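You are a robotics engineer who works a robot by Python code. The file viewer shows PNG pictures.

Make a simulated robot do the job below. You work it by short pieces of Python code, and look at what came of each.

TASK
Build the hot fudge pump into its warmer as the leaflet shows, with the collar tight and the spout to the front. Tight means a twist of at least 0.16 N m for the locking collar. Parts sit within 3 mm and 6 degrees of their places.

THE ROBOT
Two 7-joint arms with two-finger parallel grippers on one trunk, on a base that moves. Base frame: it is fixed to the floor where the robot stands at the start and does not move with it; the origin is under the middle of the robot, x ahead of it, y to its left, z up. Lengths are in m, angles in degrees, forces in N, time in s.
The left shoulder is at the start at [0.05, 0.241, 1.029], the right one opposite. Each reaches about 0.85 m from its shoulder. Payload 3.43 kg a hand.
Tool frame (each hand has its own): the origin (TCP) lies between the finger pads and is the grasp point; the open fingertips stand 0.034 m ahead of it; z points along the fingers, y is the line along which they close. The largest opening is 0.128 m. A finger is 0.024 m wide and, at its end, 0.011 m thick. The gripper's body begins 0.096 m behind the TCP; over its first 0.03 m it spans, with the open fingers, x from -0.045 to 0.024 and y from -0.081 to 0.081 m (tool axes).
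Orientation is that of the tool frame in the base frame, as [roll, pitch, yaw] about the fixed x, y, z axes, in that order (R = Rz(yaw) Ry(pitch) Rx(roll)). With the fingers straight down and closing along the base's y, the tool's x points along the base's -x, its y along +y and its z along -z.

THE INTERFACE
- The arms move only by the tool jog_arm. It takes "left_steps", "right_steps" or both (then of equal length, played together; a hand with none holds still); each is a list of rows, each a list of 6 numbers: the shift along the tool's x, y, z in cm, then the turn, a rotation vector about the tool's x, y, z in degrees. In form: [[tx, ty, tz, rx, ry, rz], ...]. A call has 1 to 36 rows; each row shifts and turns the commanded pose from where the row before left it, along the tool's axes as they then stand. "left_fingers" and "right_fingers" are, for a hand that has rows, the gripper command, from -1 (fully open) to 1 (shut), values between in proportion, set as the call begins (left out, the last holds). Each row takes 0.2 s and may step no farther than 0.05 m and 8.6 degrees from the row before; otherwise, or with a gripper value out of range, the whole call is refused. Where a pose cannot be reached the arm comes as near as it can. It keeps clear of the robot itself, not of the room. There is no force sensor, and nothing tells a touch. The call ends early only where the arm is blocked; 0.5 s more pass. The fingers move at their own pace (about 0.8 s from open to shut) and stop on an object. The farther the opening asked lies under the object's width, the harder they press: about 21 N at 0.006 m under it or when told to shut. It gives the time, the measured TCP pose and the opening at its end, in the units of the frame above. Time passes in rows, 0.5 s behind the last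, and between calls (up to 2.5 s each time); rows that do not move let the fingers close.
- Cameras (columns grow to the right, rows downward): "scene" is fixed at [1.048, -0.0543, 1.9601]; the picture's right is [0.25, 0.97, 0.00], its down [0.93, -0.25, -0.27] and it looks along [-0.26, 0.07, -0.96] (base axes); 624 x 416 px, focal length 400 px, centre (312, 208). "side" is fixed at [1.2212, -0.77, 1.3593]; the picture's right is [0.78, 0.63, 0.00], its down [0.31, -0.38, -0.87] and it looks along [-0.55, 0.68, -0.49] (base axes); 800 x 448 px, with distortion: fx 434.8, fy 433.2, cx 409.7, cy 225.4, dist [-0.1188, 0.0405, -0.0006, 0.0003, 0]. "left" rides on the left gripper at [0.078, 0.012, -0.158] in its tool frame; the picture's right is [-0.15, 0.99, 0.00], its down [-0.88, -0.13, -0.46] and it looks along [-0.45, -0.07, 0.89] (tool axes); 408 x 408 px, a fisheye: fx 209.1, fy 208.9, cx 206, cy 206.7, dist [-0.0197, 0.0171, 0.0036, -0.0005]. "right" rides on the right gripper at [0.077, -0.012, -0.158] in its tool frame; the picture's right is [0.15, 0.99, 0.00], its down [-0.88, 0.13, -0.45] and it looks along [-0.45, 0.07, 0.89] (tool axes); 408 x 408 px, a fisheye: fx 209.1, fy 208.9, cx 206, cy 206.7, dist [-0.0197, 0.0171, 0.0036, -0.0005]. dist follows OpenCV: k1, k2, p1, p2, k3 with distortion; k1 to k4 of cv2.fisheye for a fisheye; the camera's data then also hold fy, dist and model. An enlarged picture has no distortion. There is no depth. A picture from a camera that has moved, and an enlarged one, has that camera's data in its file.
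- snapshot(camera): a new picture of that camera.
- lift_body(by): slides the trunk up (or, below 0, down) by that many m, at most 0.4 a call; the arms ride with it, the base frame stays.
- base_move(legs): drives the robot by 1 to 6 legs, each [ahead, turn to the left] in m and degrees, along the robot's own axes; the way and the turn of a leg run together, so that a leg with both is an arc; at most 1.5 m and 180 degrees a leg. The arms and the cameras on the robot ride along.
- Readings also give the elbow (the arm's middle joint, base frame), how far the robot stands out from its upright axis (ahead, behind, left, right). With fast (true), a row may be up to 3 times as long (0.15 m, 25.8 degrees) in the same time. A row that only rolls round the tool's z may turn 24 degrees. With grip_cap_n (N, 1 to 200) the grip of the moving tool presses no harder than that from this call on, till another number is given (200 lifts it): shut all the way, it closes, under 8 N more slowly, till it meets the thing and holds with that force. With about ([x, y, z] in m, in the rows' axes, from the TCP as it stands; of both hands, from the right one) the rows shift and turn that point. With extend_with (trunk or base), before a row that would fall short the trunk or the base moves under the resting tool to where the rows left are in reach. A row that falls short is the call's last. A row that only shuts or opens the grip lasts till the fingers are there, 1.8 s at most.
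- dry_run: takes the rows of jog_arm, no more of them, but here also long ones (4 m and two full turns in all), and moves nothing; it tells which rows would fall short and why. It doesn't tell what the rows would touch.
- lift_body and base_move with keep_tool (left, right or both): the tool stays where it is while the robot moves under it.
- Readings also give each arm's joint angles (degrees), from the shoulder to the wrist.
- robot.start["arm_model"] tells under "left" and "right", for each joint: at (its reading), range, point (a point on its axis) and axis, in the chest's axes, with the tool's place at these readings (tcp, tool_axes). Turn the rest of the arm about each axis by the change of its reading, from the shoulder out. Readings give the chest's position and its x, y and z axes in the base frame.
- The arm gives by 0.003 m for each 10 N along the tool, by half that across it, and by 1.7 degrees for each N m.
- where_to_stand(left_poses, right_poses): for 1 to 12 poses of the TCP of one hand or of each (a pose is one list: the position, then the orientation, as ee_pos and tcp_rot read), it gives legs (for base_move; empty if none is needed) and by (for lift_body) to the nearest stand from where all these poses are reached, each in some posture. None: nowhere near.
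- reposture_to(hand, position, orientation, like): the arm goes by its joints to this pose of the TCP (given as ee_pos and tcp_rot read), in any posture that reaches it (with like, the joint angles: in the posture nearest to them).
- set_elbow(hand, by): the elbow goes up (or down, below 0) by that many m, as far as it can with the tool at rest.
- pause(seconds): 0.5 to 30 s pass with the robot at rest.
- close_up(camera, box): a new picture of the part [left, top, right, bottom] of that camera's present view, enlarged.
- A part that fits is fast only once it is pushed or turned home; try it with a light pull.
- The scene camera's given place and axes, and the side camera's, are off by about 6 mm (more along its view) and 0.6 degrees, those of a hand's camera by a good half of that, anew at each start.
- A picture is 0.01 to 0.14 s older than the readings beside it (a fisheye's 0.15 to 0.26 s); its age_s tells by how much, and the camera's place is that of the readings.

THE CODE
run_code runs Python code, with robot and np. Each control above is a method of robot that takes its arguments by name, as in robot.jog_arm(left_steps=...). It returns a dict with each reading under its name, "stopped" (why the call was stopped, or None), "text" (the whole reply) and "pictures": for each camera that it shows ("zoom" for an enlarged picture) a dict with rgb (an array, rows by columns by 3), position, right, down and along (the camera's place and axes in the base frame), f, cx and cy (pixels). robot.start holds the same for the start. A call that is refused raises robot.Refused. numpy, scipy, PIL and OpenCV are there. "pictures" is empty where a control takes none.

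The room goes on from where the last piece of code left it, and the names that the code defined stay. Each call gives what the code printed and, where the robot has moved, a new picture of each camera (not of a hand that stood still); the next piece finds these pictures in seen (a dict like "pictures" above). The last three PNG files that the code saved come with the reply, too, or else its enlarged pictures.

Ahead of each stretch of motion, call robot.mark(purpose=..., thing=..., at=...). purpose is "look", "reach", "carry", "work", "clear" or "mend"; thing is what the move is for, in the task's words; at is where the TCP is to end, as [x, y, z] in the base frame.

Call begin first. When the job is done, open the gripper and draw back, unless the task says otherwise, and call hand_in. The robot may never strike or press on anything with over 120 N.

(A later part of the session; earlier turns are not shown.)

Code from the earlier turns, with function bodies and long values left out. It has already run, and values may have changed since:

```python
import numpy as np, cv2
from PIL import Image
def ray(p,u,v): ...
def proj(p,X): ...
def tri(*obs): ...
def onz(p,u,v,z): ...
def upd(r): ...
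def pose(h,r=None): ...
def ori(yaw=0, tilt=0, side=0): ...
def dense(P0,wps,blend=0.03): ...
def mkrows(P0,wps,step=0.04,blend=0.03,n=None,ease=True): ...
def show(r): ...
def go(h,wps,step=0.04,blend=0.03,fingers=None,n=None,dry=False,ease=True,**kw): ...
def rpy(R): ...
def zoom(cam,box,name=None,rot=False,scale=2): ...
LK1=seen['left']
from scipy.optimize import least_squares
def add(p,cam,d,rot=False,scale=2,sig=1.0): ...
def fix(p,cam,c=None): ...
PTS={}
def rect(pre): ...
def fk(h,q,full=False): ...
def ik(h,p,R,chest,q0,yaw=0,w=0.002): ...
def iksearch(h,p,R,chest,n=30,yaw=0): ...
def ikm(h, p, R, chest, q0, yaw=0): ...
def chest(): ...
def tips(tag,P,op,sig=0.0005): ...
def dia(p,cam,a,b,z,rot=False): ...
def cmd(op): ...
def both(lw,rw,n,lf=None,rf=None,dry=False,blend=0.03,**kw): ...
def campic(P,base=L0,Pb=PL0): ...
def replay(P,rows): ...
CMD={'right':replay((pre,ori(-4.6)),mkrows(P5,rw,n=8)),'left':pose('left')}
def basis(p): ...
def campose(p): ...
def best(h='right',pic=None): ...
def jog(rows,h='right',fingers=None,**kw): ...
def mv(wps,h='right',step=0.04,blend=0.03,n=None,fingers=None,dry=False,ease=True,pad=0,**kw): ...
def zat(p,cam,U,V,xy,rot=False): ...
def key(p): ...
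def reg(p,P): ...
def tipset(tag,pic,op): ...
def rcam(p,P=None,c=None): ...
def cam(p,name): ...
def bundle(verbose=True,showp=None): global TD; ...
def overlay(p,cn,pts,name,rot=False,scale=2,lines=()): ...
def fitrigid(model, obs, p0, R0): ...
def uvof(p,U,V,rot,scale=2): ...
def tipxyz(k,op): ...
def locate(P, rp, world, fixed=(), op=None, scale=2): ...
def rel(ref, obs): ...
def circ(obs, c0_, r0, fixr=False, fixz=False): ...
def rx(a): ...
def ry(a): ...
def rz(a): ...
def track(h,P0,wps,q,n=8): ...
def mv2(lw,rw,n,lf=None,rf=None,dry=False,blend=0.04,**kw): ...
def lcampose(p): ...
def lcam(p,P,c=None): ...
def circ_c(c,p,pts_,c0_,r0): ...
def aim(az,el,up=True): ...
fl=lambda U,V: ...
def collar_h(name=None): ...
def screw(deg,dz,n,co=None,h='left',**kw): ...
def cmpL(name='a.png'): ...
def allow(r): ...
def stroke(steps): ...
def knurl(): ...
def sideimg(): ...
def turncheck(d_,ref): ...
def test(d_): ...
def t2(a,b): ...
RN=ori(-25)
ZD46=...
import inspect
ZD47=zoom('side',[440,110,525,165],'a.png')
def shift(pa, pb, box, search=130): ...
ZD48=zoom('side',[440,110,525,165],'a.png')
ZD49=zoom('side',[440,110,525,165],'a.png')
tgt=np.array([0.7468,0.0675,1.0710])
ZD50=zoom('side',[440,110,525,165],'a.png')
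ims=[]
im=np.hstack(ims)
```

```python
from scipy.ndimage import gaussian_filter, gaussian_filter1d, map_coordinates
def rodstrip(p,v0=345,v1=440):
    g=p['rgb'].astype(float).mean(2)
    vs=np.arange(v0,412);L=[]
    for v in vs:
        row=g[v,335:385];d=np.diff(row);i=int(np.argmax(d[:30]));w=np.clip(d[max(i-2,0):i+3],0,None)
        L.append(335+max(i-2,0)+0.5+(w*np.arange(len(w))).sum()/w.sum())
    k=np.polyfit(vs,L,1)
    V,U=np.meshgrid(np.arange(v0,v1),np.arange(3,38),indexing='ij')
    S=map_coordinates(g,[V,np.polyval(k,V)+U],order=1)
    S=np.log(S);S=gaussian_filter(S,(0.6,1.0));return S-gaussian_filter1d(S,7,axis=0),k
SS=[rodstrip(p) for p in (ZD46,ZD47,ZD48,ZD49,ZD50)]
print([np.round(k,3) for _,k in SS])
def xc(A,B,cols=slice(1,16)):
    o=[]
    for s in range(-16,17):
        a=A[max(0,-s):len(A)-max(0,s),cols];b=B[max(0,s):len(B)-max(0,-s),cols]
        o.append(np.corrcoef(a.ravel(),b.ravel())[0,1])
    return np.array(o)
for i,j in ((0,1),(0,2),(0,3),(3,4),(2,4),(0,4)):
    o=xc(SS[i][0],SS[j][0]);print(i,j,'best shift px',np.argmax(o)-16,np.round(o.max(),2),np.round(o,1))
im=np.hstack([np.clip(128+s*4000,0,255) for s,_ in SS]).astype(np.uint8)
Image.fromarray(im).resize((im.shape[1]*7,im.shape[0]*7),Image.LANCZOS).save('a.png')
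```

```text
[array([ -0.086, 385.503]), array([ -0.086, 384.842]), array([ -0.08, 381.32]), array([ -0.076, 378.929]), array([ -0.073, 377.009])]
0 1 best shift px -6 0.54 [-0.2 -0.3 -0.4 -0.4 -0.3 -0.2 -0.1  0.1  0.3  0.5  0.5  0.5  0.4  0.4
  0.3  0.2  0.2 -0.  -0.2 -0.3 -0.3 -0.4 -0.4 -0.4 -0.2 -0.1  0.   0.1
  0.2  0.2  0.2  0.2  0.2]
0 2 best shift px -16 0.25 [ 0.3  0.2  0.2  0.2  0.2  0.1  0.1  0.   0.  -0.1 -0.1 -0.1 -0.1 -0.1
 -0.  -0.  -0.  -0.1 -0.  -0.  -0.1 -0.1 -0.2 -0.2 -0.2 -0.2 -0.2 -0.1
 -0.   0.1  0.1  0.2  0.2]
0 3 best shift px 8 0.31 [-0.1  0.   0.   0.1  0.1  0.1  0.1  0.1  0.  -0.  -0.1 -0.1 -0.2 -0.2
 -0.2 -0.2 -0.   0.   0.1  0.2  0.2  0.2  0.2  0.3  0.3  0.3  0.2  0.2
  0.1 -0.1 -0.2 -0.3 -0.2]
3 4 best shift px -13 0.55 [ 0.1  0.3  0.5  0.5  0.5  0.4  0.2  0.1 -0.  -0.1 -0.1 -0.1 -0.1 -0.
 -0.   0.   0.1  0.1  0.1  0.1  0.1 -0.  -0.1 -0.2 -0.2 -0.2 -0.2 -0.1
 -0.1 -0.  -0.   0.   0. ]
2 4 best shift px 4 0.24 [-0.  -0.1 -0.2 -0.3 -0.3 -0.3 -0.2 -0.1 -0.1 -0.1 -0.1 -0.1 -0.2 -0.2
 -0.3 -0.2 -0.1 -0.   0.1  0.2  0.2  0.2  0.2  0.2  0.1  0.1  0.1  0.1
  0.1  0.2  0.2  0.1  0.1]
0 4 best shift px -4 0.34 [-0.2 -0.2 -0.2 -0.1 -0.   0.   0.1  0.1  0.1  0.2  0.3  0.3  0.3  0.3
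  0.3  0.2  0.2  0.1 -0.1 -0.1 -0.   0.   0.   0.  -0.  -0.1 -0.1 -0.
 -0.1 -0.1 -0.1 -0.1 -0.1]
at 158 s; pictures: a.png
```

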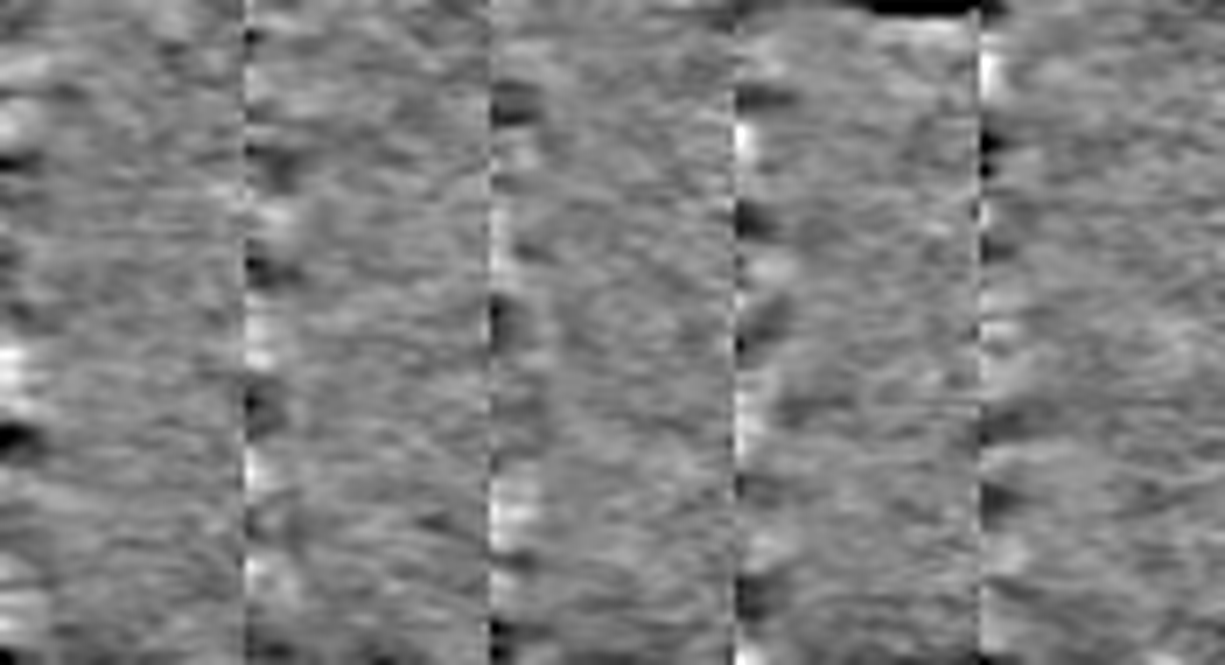

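```python
s=robot.snapshot(camera='left')['pictures']['left']
Image.fromarray(s['rgb']).resize((816,816),Image.LANCZOS).save('a.png')
z=zoom('right',[265,55,408,175],'b.png',rot=True)
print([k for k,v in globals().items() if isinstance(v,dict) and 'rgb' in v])
```

```text
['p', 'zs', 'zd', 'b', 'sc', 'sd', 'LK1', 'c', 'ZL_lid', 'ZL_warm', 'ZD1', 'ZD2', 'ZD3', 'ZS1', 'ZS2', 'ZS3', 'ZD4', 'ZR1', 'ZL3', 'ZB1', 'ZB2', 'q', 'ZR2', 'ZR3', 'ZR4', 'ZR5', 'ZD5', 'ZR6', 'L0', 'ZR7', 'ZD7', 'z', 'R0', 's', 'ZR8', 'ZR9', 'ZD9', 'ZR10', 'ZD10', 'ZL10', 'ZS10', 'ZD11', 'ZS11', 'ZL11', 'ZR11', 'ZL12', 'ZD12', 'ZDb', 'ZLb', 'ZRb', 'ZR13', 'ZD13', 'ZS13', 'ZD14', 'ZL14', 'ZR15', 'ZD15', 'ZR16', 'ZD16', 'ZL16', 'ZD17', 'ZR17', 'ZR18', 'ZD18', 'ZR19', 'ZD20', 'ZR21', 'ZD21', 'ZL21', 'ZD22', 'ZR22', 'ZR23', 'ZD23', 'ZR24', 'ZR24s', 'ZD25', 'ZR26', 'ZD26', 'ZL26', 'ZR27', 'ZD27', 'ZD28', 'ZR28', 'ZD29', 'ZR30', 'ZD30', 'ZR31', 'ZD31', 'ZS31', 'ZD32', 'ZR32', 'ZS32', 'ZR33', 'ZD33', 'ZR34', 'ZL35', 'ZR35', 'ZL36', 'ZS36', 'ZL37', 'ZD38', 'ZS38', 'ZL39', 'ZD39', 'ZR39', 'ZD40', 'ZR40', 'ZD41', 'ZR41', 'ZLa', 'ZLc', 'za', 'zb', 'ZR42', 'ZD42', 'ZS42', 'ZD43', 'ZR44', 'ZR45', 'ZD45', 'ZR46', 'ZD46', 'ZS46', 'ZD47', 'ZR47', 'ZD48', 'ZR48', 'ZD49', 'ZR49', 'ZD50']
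at 158 s; pictures: a.png, b.png
```

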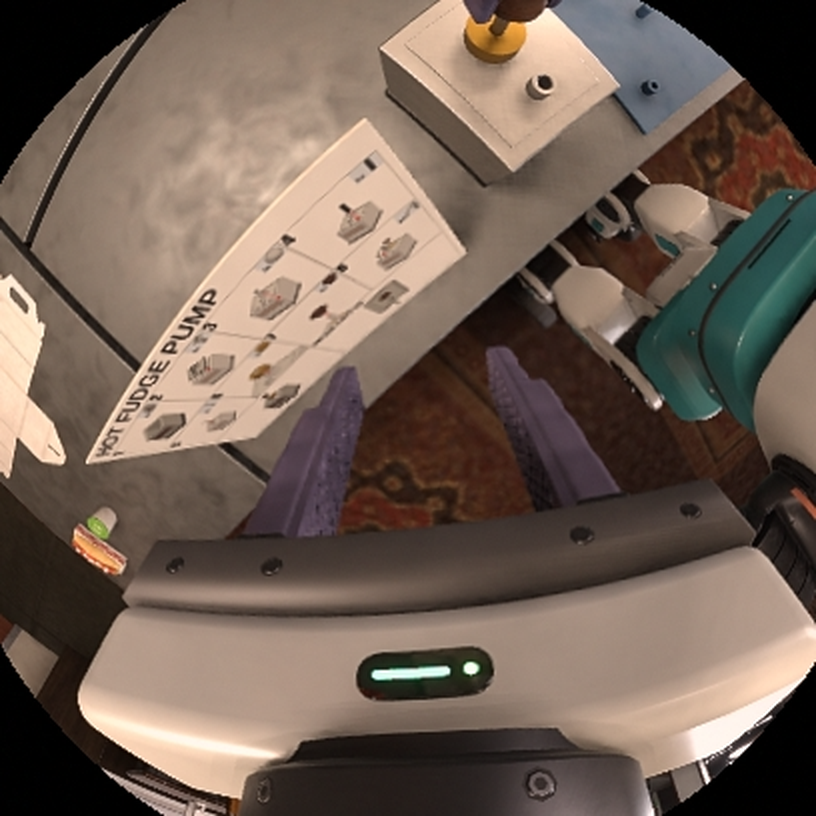

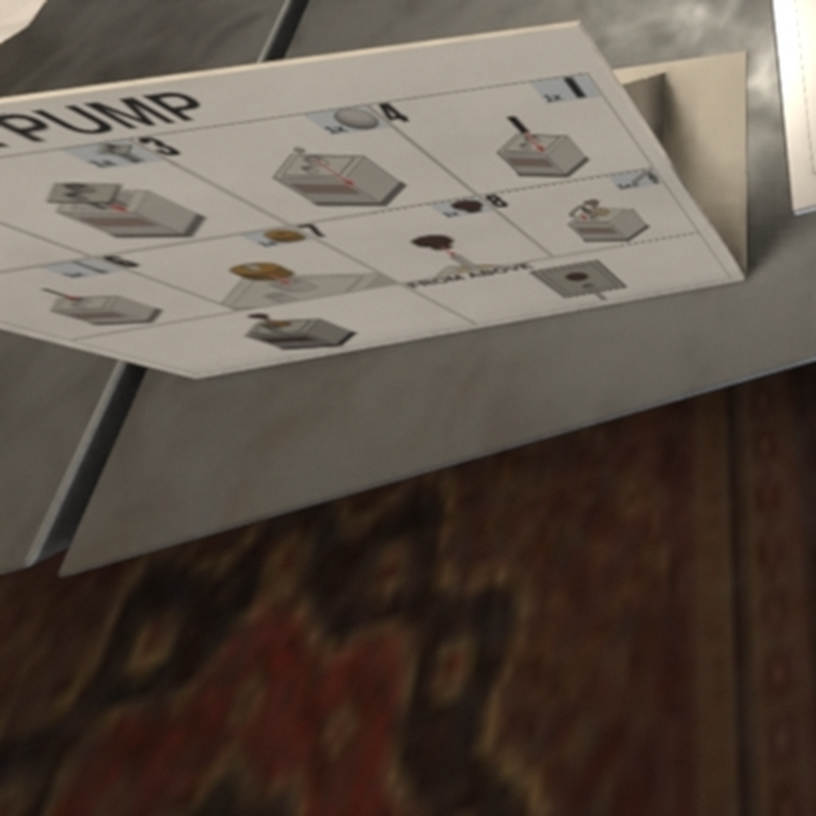

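```python
print(LK1['rgb'].shape, LK1['position'], LK1['along'])
Image.fromarray(LK1['rgb']).resize((816,816),Image.LANCZOS).save('a.png')
ZLf=zoom('left',[118,178,164,224],'b.png')
ZL8=zoom('left',[172,96,222,146],'c.png')
```

```text
(408, 408, 3) [0.2677 0.2255 1.1786] [ 0.9792  0.1429 -0.144 ]
at 158 s; pictures: a.png, b.png, c.png
```

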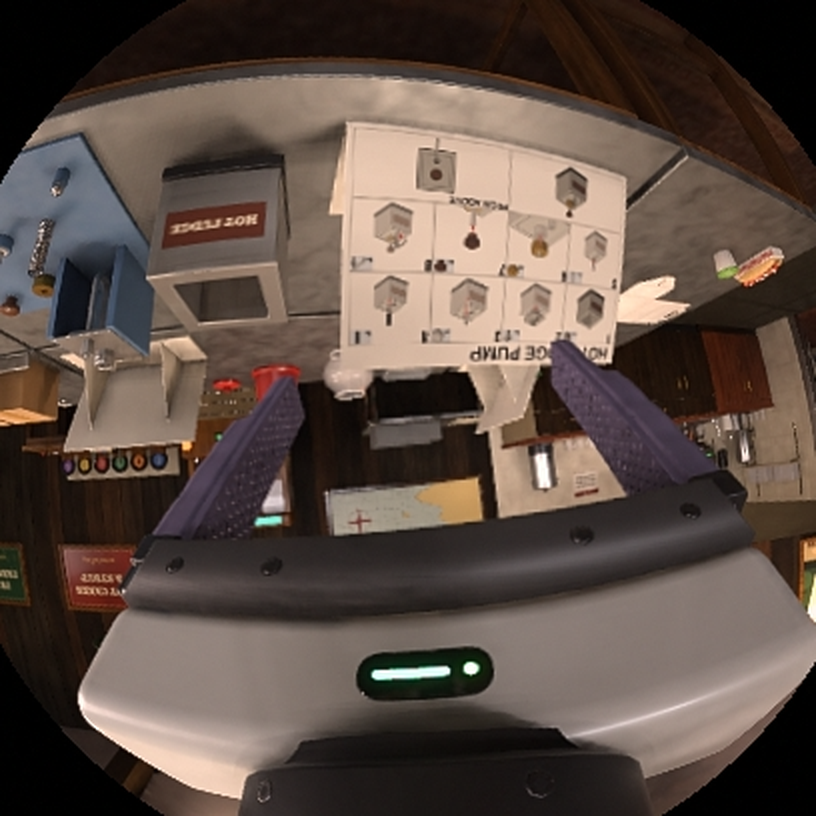

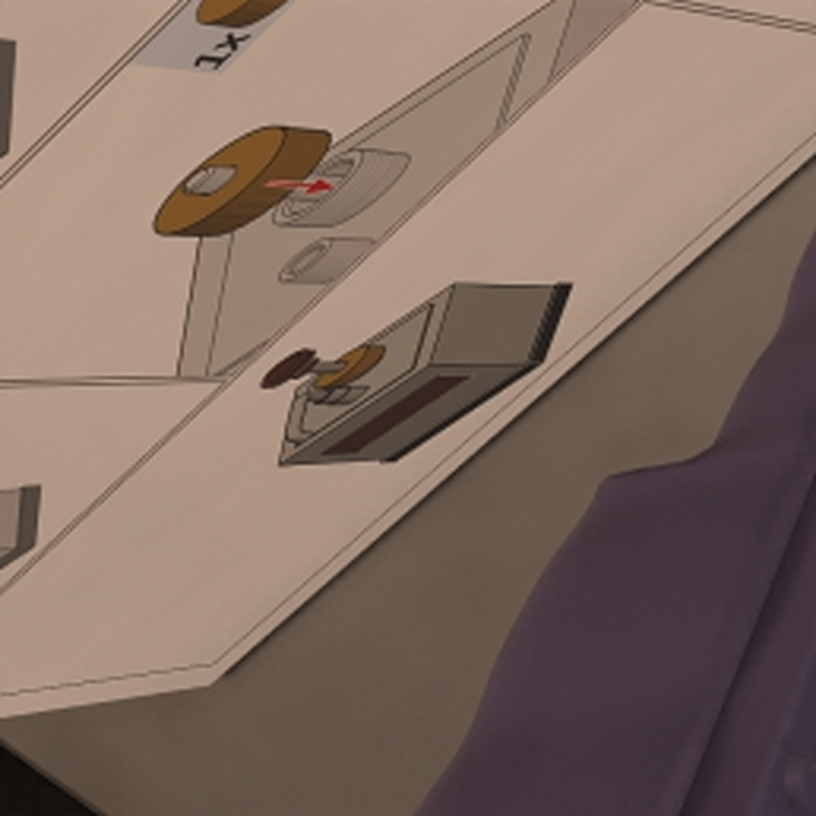

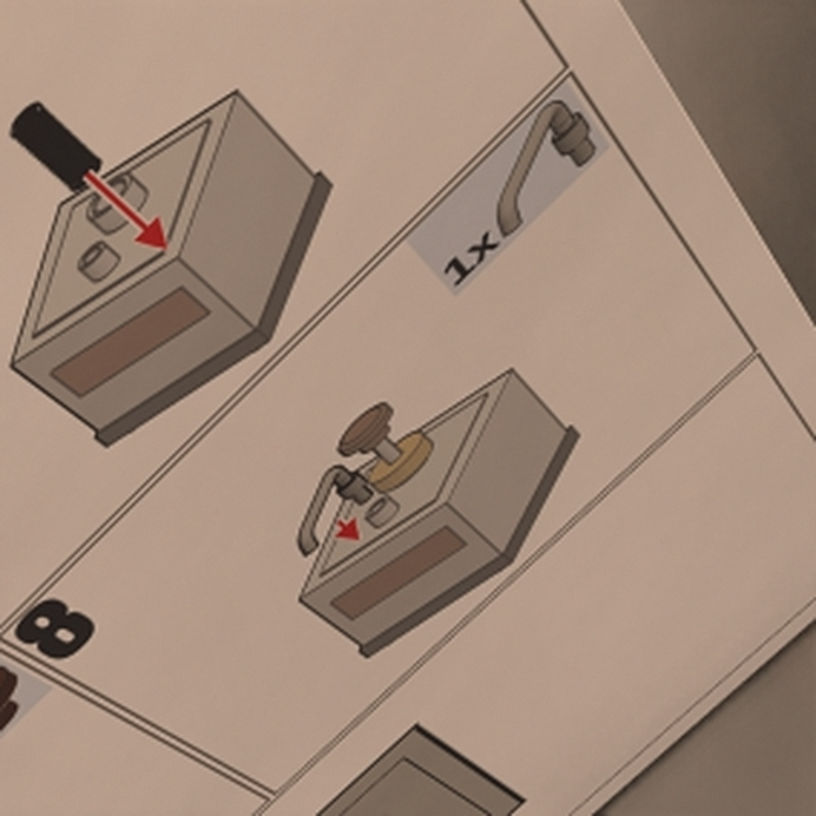

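```python
ZL8b=zoom('left',[186,116,212,142],'a.png',scale=3)
ZL7=zoom('left',[148,128,182,162],'b.png',scale=3)
```

```text
at 158 s; pictures: a.png, b.png
```

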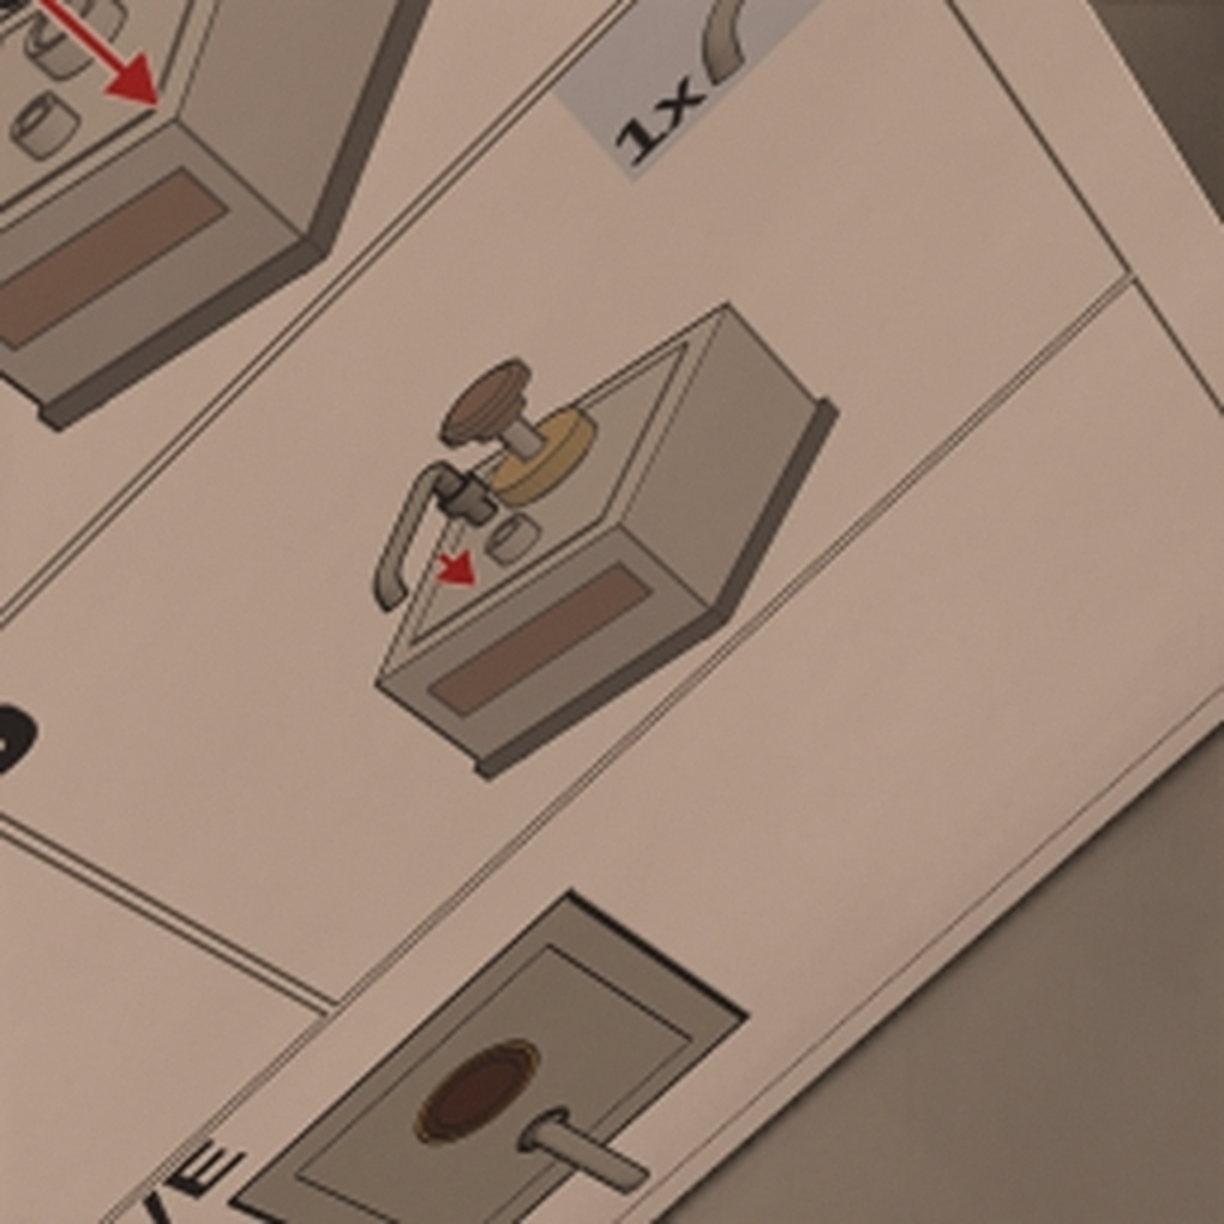

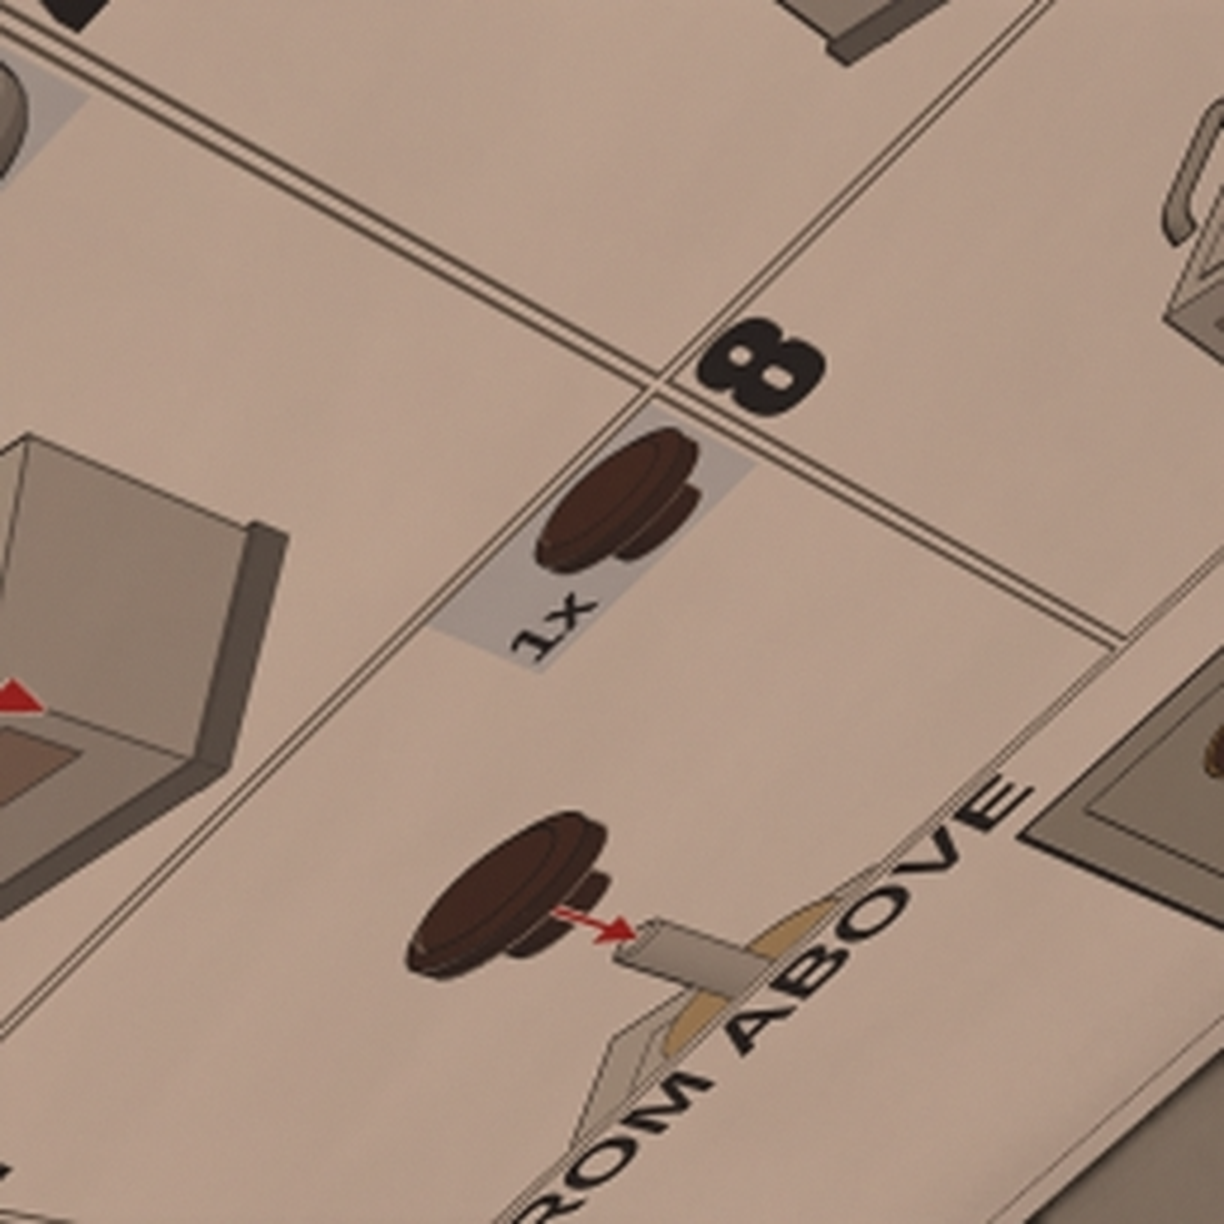

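```python
def d8(U,V):
    o,d=ray(ZL8b,U/3,V/3);return proj(ZL8,o+d)[0]*2
H=cv2.getPerspectiveTransform(np.float32([[3,640],[569,74],[756,352],[275,794]]),np.float32([[0,0],[1,0],[1,1],[0,1]]))
def pg(U,V):
    x=H@np.r_[d8(U,V),1];return x[:2]/x[2]
D={'w_fl':(377,684),'w_fr':(620,524),'w_br':(727,303)}
A=np.array([np.r_[PTS[k][:2],1] for k in D]);B=np.array([pg(*v) for v in D.values()]);M=np.linalg.solve(A,B)
# ground corner, with plinth: use top-to-bottom offsets at the front left and back right corners
for nm,top,bot in (('fl',(377,684),(487,778)),('fr',(620,524),(723,621)),('br',(727,303),(838,412))): print(nm,pg(*bot)-pg(*top))
print('table z?',PTS['m_fl'])
for k,uv in (('ctop',(540.5,448.5)),('sock',(504,535))):
    print(k,pg(*uv)-np.r_[PTS[k][:2],1]@M,PTS[k][2]-0.949)
for nm,uv in (('knobtop',(480,398)),('band',(485.5,402.5))): print(nm,pg(*uv)-np.r_[PTS['ctop'][:2],1]@M)
im=Image.fromarray(ZL8b['rgb']).crop((120,105,215,215)).resize((95*10,110*10),Image.BICUBIC);im.save('a.png')
```

```text
fl [-0.0102  0.3096]
fr [-0.0012  0.3095]
br [0.0084 0.3127]
table z? [ 0.5455 -0.0751  0.7875]
ctop [ 0.0043 -0.0581] 0.034190193632821275
sock [ 0.0006 -0.0474] 0.0269029035051479
knobtop [ 0.0011 -0.2016]
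band [ 0.0014 -0.189 ]
at 158 s; pictures: a.png
```

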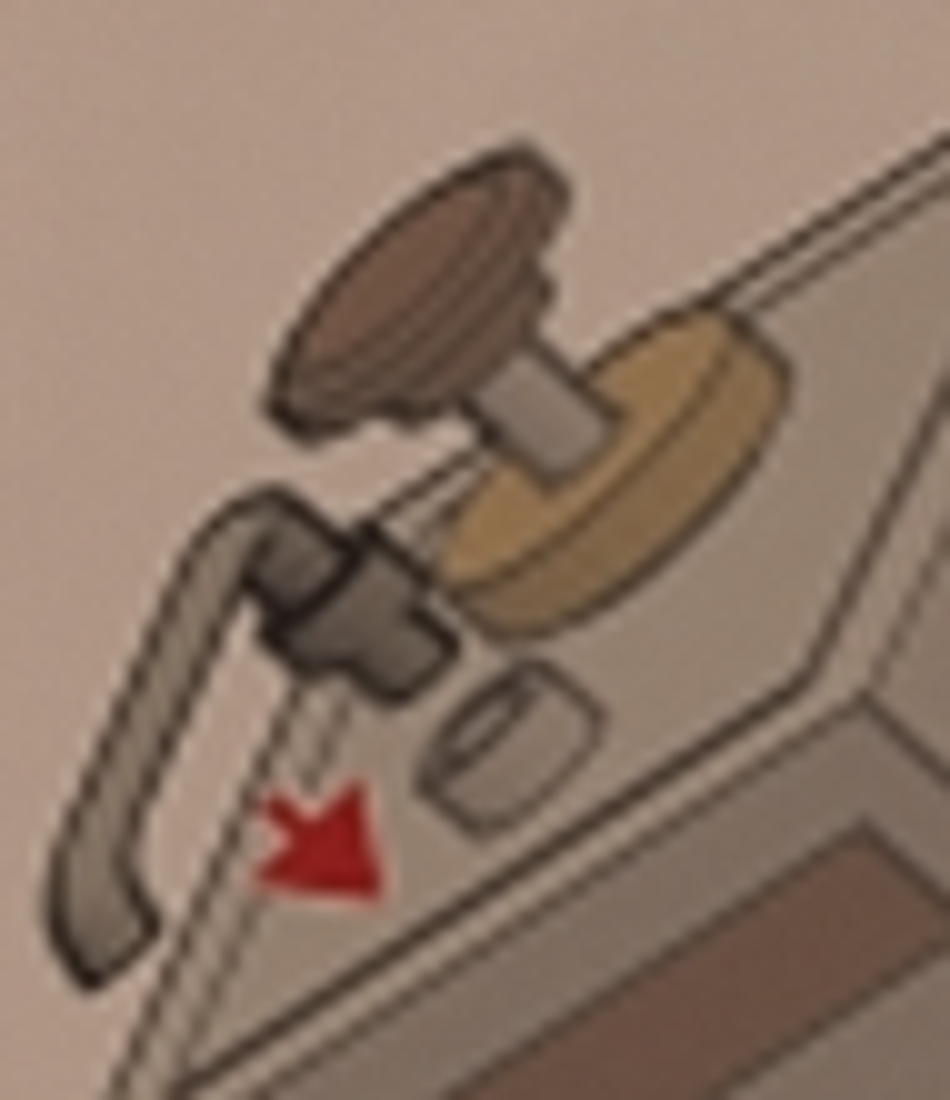

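```python
ZS51=zoom('scene',[115,200,178,258],'a.png')
ZD51=zoom('side',[240,275,355,350],'b.png')
s=robot.snapshot(camera='right')['pictures']['right']
ZR51=zoom('right',[2,160,56,222],'c.png',rot=True)
P51=best()
```

```text
at 158 s; pictures: a.png, b.png, c.png
```

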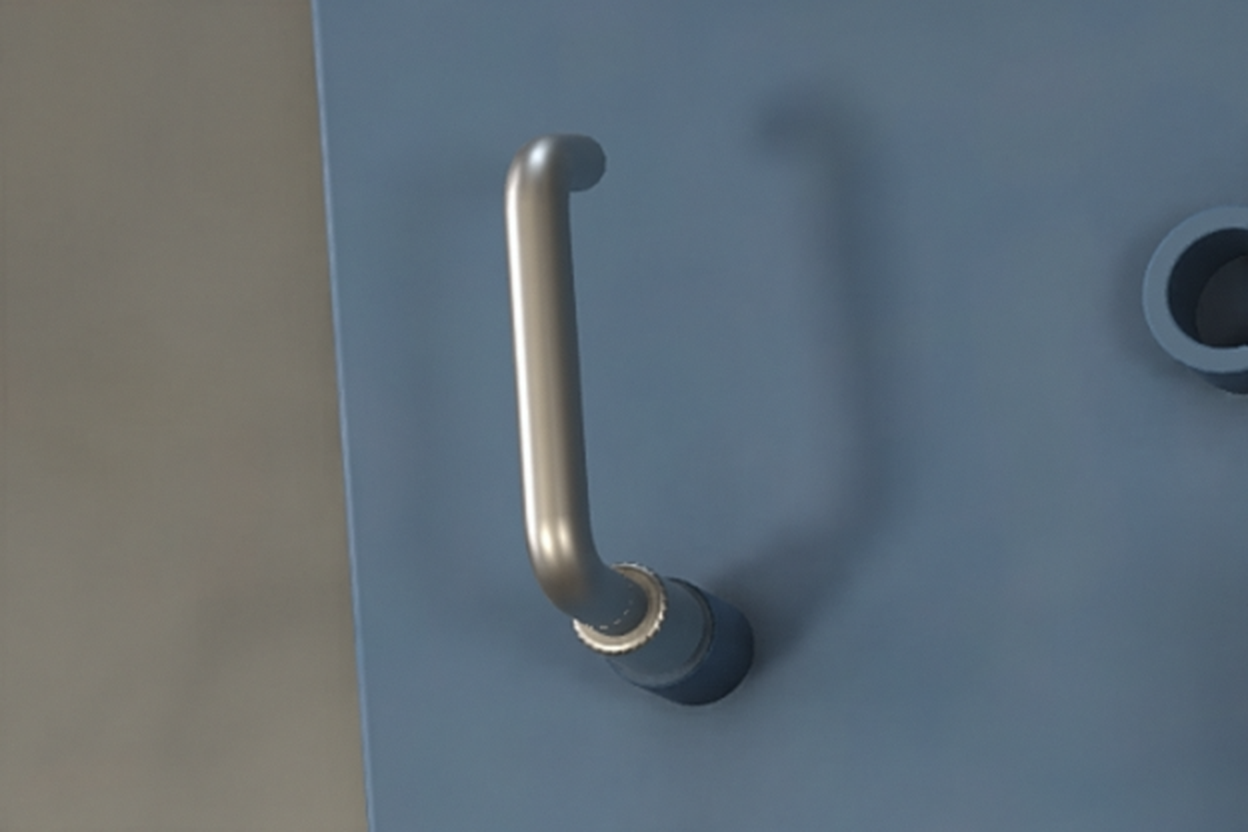

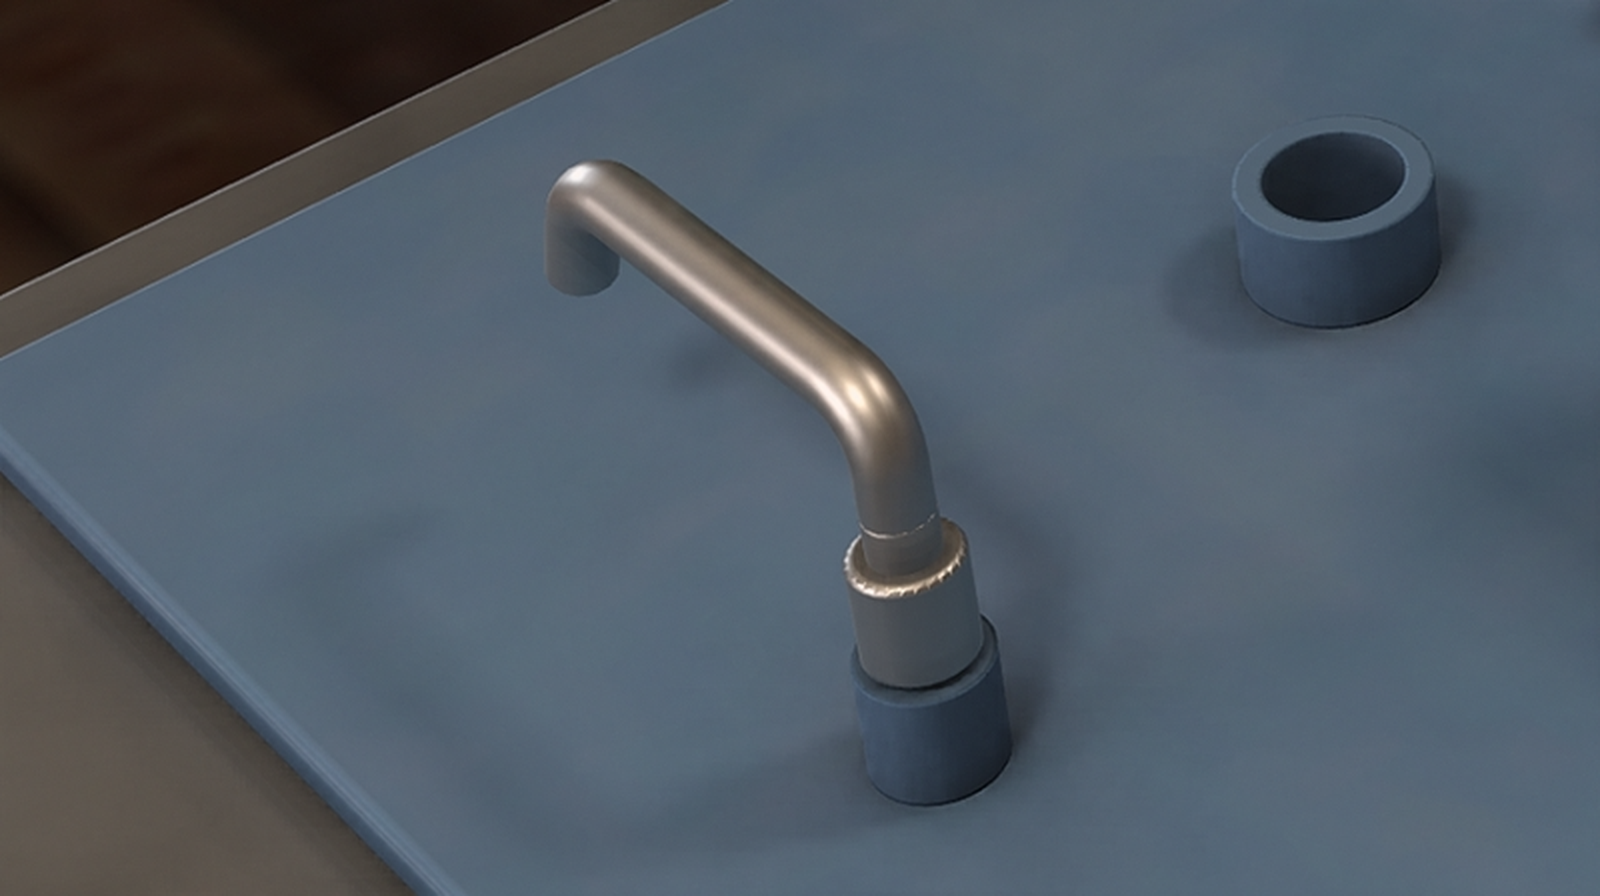

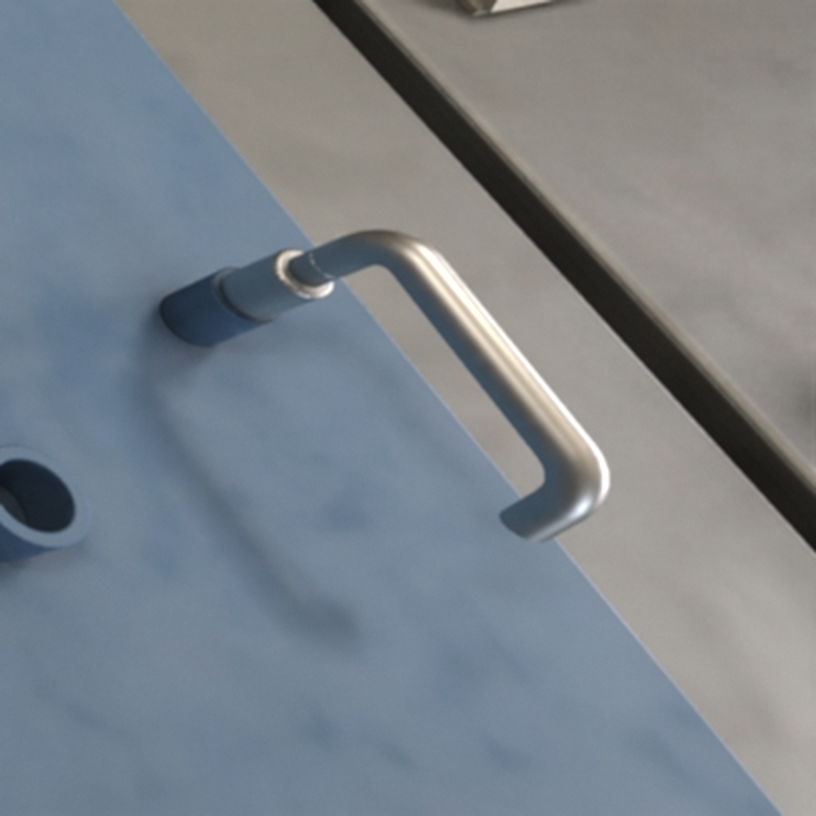

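```python
cs,cd,cr=cam(ZS51,'scene'),cam(ZD51,'side'),rcam(ZR51,P51)
def T3(s,d,r_=None):
    o=[(cs,s[0]/2,s[1]/2),(cd,d[0]/2,d[1]/2)]
    X,e=tri(*o);print(' 2 views',X,np.round(np.array(e)*1000,1),end='')
    if r_ is not None:
        X3,e=tri(*o,(cr,*uvof(ZR51,*r_,True)));print(' 3 views',X3,np.round(np.array(e)*1000,1))
    return X
hubtop=T3((620,609),(906,557),(304,274))
noz=T3((577,163),(582,272),(523,523))
base=T3((698,649),(937,750),(188,316))
hubbot=T3((657,630),(921,644),(246,296))
d=noz-hubtop;print(d,np.degrees(np.arctan2(-d[1],-d[0])))
# silhouette points of the tube for a centre-line fit
def linedist(c,uv,A,B):
    o,dd=ray(c,*uv);n=np.cross(dd,B-A);n/=np.linalg.norm(n);return (o-A)@n
print('hub dia', np.linalg.norm(onz(cd,845/2,570/2,hubtop[2])-onz(cd,968/2,543/2,hubtop[2])),np.linalg.norm(onz(cs,573/2,615/2,hubtop[2])-onz(cs,667/2,603/2,hubtop[2])))
obs=[(cs,(541/2,250/2)),(cs,(556/2,490/2)),(cd,(650/2,238/2)),(cd,(810/2,358/2))]
def f(x):
    A=np.r_[hubtop[:2],x[0]];B=np.r_[noz[:2],x[1]]
    return [linedist(c,uv,A,B)*1000 for c,uv in obs]
s=least_squares(f,[0.86,0.86]);print(s.x,s.fun)
```

```text
2 views [ 0.7143 -0.4398  0.8303] [0.1 0.1] 3 views [ 0.7143 -0.44    0.8308] [0.3 0.4 0.6]
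 2 views [ 0.6222 -0.4322  0.8336] [0.1 0.1] 3 views [ 0.6229 -0.4325  0.8348] [0.7 0.6 0.7]
 2 views [ 0.7148 -0.4398  0.7901] [0. 0.] 3 views [ 0.7157 -0.4397  0.7906] [0.7 0.7 1.2]
 2 views [ 0.715  -0.4397  0.8125] [0.2 0.2] 3 views [ 0.7148 -0.4395  0.812 ] [0.2 0.4 0.4]
[-0.0921  0.0076  0.0033] -4.722966643177811
hub dia 0.018705354578436 0.018457668914137523
[0.859  0.8545] [-0.175  -0.0723 -0.1253 -0.045 ]
at 158 s; pictures: none, as the robot has not moved
```

```python
HUB=np.array([0.7146,-0.4398,0.8303]);RS=ori(-4.75)
wps=[(np.array([0.7468,0.0675,1.112]),RN),(np.array([0.735,-0.02,1.105]),ori(-22)),(np.array([0.716,-0.40,0.96]),RS),(np.r_[HUB[:2],0.905],RS)]
mv(wps,dry=True)
mv(wps+[(np.r_[HUB[:2],0.849],RS)],dry=True)
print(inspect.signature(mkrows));rows=mkrows(CMD['right'],wps,0.04,0.03,None,True)
P=CMD['right']
for r_ in rows:
    P=replay(P,[r_]);print(np.round(P[0],3),np.round(rpy(P[1])[2],1))
```

```text
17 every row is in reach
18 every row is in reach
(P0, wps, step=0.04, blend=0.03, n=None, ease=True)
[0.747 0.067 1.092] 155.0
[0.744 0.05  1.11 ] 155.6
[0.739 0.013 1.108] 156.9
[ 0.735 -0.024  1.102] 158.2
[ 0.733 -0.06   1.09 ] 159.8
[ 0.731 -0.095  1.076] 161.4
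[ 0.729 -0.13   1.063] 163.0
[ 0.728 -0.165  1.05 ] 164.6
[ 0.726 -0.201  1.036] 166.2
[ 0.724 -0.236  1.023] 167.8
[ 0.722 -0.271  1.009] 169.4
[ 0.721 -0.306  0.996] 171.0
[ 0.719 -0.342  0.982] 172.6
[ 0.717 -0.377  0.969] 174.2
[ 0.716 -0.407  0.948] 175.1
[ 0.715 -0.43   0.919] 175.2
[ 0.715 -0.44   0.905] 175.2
at 158 s; pictures: scene, side
```

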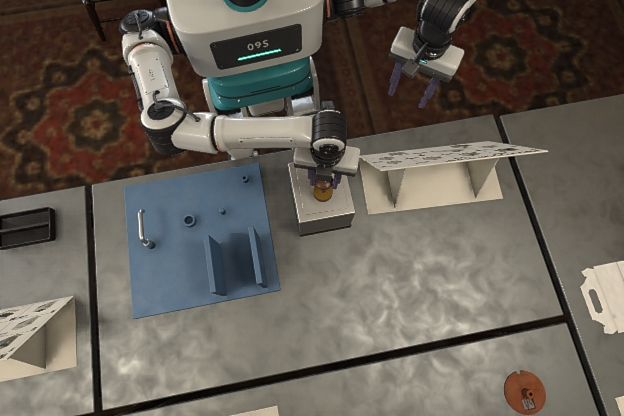

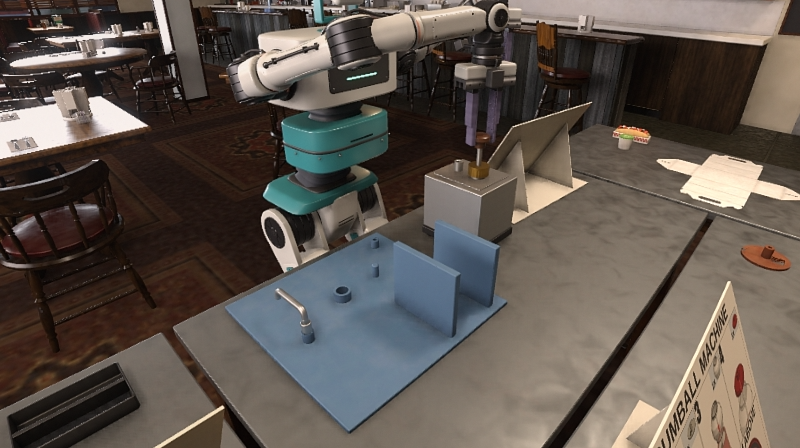

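```python
robot.mark(purpose='clear',thing='knob',at=[0.7468,0.0675,1.069])
r=jog([[0,0,0.2,0,0,0],[0]*6],fingers=cmd(0.064))
ZD52=zoom('side',[440,110,525,165],'a.png')
print('knob vs 30 N state',shift(ZD49,ZD52,(708,376,868,566)),'vs pull',shift(ZD50,ZD52,(708,356,868,546)))
```

```text
stopped None t 158.9 open 0.0634 q [107.4, -3.1, -89.6, 69.3, -73.6, 95.6, -82.2]
 cmd [0.7468 0.0675 1.069 ] best [0.7462 0.0689 1.0687] diff mm [-0.6  1.4 -0.3] rot diff [-0.03 -0.07 -0.16] rpy [180.     0.08 154.84]
knob vs 30 N state (9, 4, 0.931) vs pull (9, 24, 0.933)
at 159 s; pictures: scene, right, side, a.png
```

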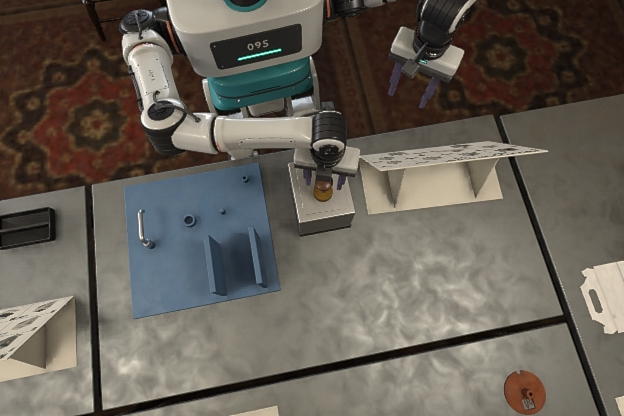

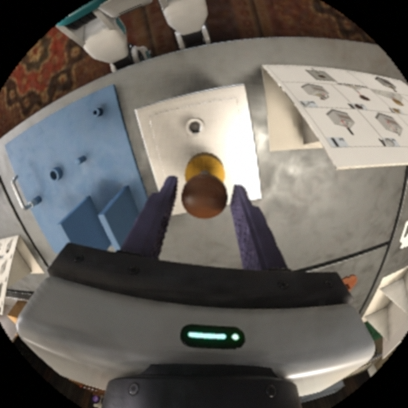

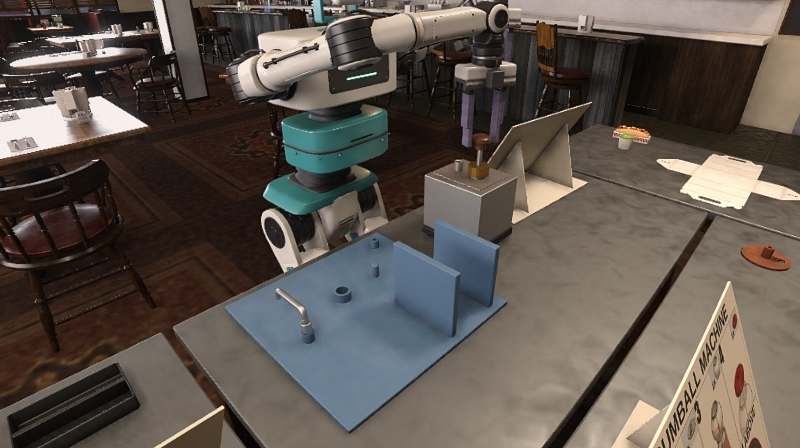

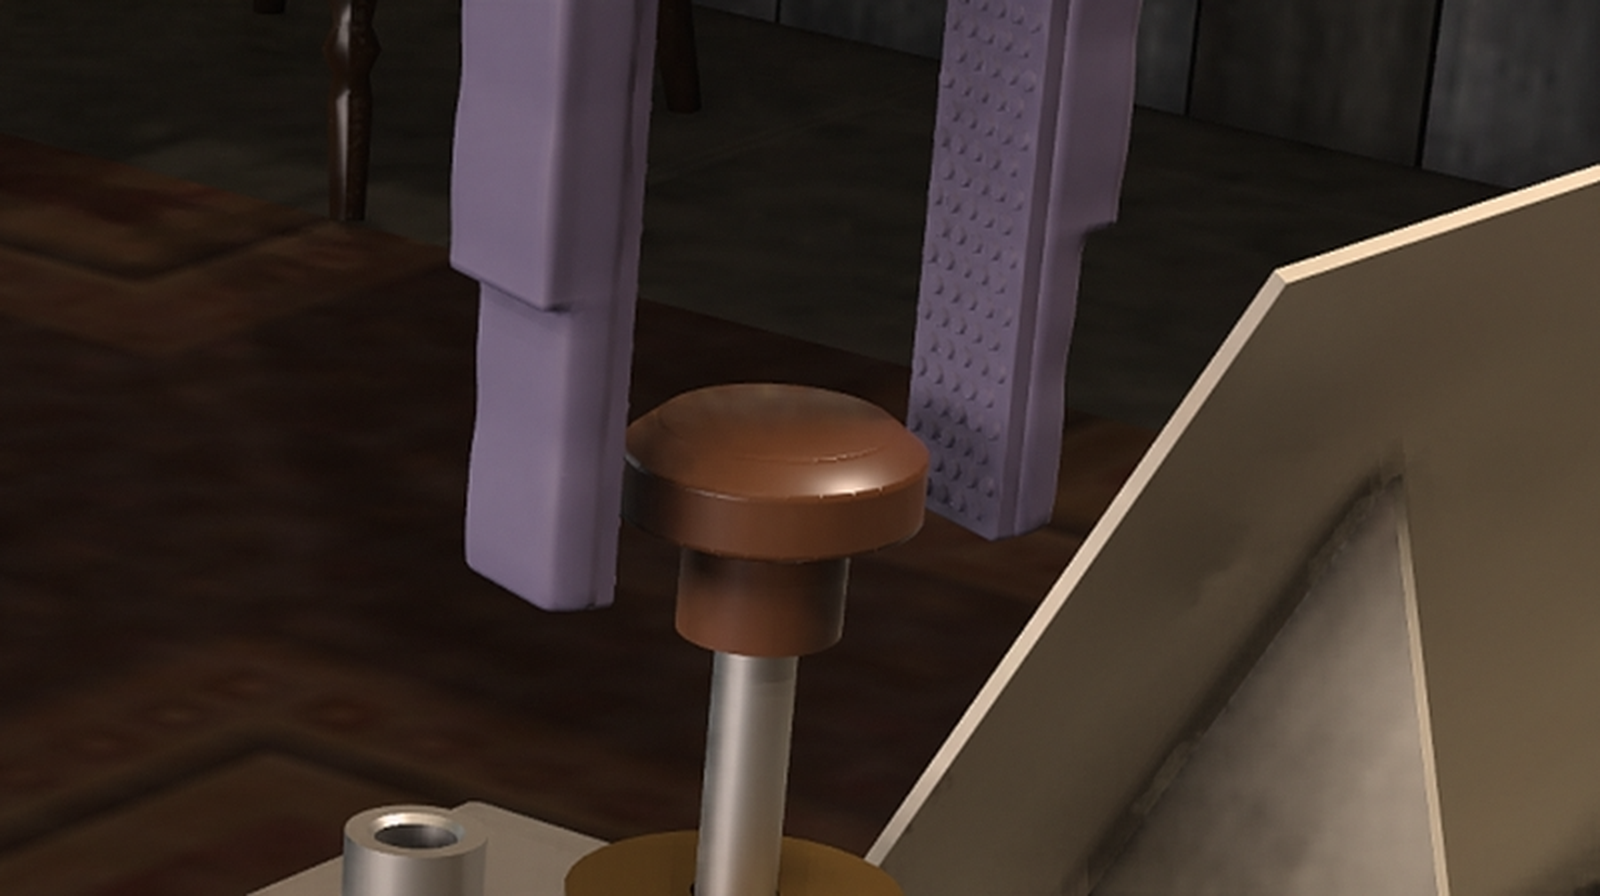

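```python
def to8b(p,U,V,sc_):
    o,d=ray(p,U/sc_,V/sc_);return proj(ZL8b,o+d)[0]*3
cor=np.float32([to8b(ZL7,668,380,3),to8b(ZL8,571,74,2),[1131,272],[337,1003]]);print(cor,to8b(ZL7,1126,638,3))
H=cv2.getPerspectiveTransform(cor,np.float32([[0,0],[1,0],[1,1],[0,1]]));Hi=np.linalg.inv(H)
def pg(U,V):
    x=H@np.r_[U,V,1];return x[:2]/x[2]
def ipg(Q):
    Q=np.atleast_2d(Q);x=np.c_[Q,np.ones(len(Q))]@Hi.T;return x[:,:2]/x[:,2:]
g=gaussian_filter(ZL8b['rgb'].astype(float).mean(2),0.7);ridge=gaussian_filter(g,2.5)-g
def samp(Q):
    uv=ipg(Q)/3-0.5;return map_coordinates(ridge,[uv[:,1],uv[:,0]],order=1)
A=np.array([np.r_[PTS[k][:2],1] for k in D]);B=np.array([pg(*v) for v in D.values()]);M=np.linalg.solve(A,B)
for nm,top,bot in (('fl',(377,684),(487,778)),('fr',(620,524),(723,621)),('br',(727,303),(838,412))): print(nm,pg(*bot)-pg(*top))
def circ(c,r_,h,a0=0,a1=360,dx=0):
    t=np.radians(np.linspace(a0,a1,60));X=np.c_[c[0]+r_*np.cos(t),c[1]+r_*np.sin(t),np.ones(60)]
    return X@M+np.array([dx,-h])
# the side facing the viewer of the drawing
vd=np.linalg.solve(M[:2].T,[0,1.]);av=np.degrees(np.arctan2(vd[1],vd[0]));print('view azimuth',av)
hs=np.arange(-0.02,0.24,0.001)
import matplotlib;matplotlib.use('Agg');import matplotlib.pyplot as plt
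fig,ax=plt.subplots(3,1,figsize=(11,9))
for a_,(nm,c,r_) in zip(ax,(('sock',PTS['sock'],0.011),('collar',PTS['ctop'],0.025),('knob',PTS['ctop'],0.022))):
    for dx in (-0.002,0,0.002): a_.plot(hs,[samp(circ(c,r_,h,av-75,av+75,dx)).mean() for h in hs])
    a_.set_title(nm);a_.set_xticks(np.arange(-0.02,0.24,0.01));a_.grid()
plt.savefig('a.png')
# table height
print(onz(cam(ZD52,'side'),400,200,0.95))
```

```text
[[-120.7681  746.3461]
 [ 823.7491 -183.2152]
 [1131.      272.    ]
 [ 337.     1003.    ]] [ 337.2313 1004.3388]
fl [-0.0106  0.3072]
fr [-0.0017  0.3085]
br [0.008  0.3128]
view azimuth -149.67509733068974
Traceback (most recent call last):
  File "code117", line 20, in <module>
    import matplotlib;matplotlib.use('Agg');import matplotlib.pyplot as plt
    ^^^^^^^^^^^^^^^^^
ModuleNotFoundError: No module named 'matplotlib'
at 159 s; pictures: none, as the robot has not moved
```

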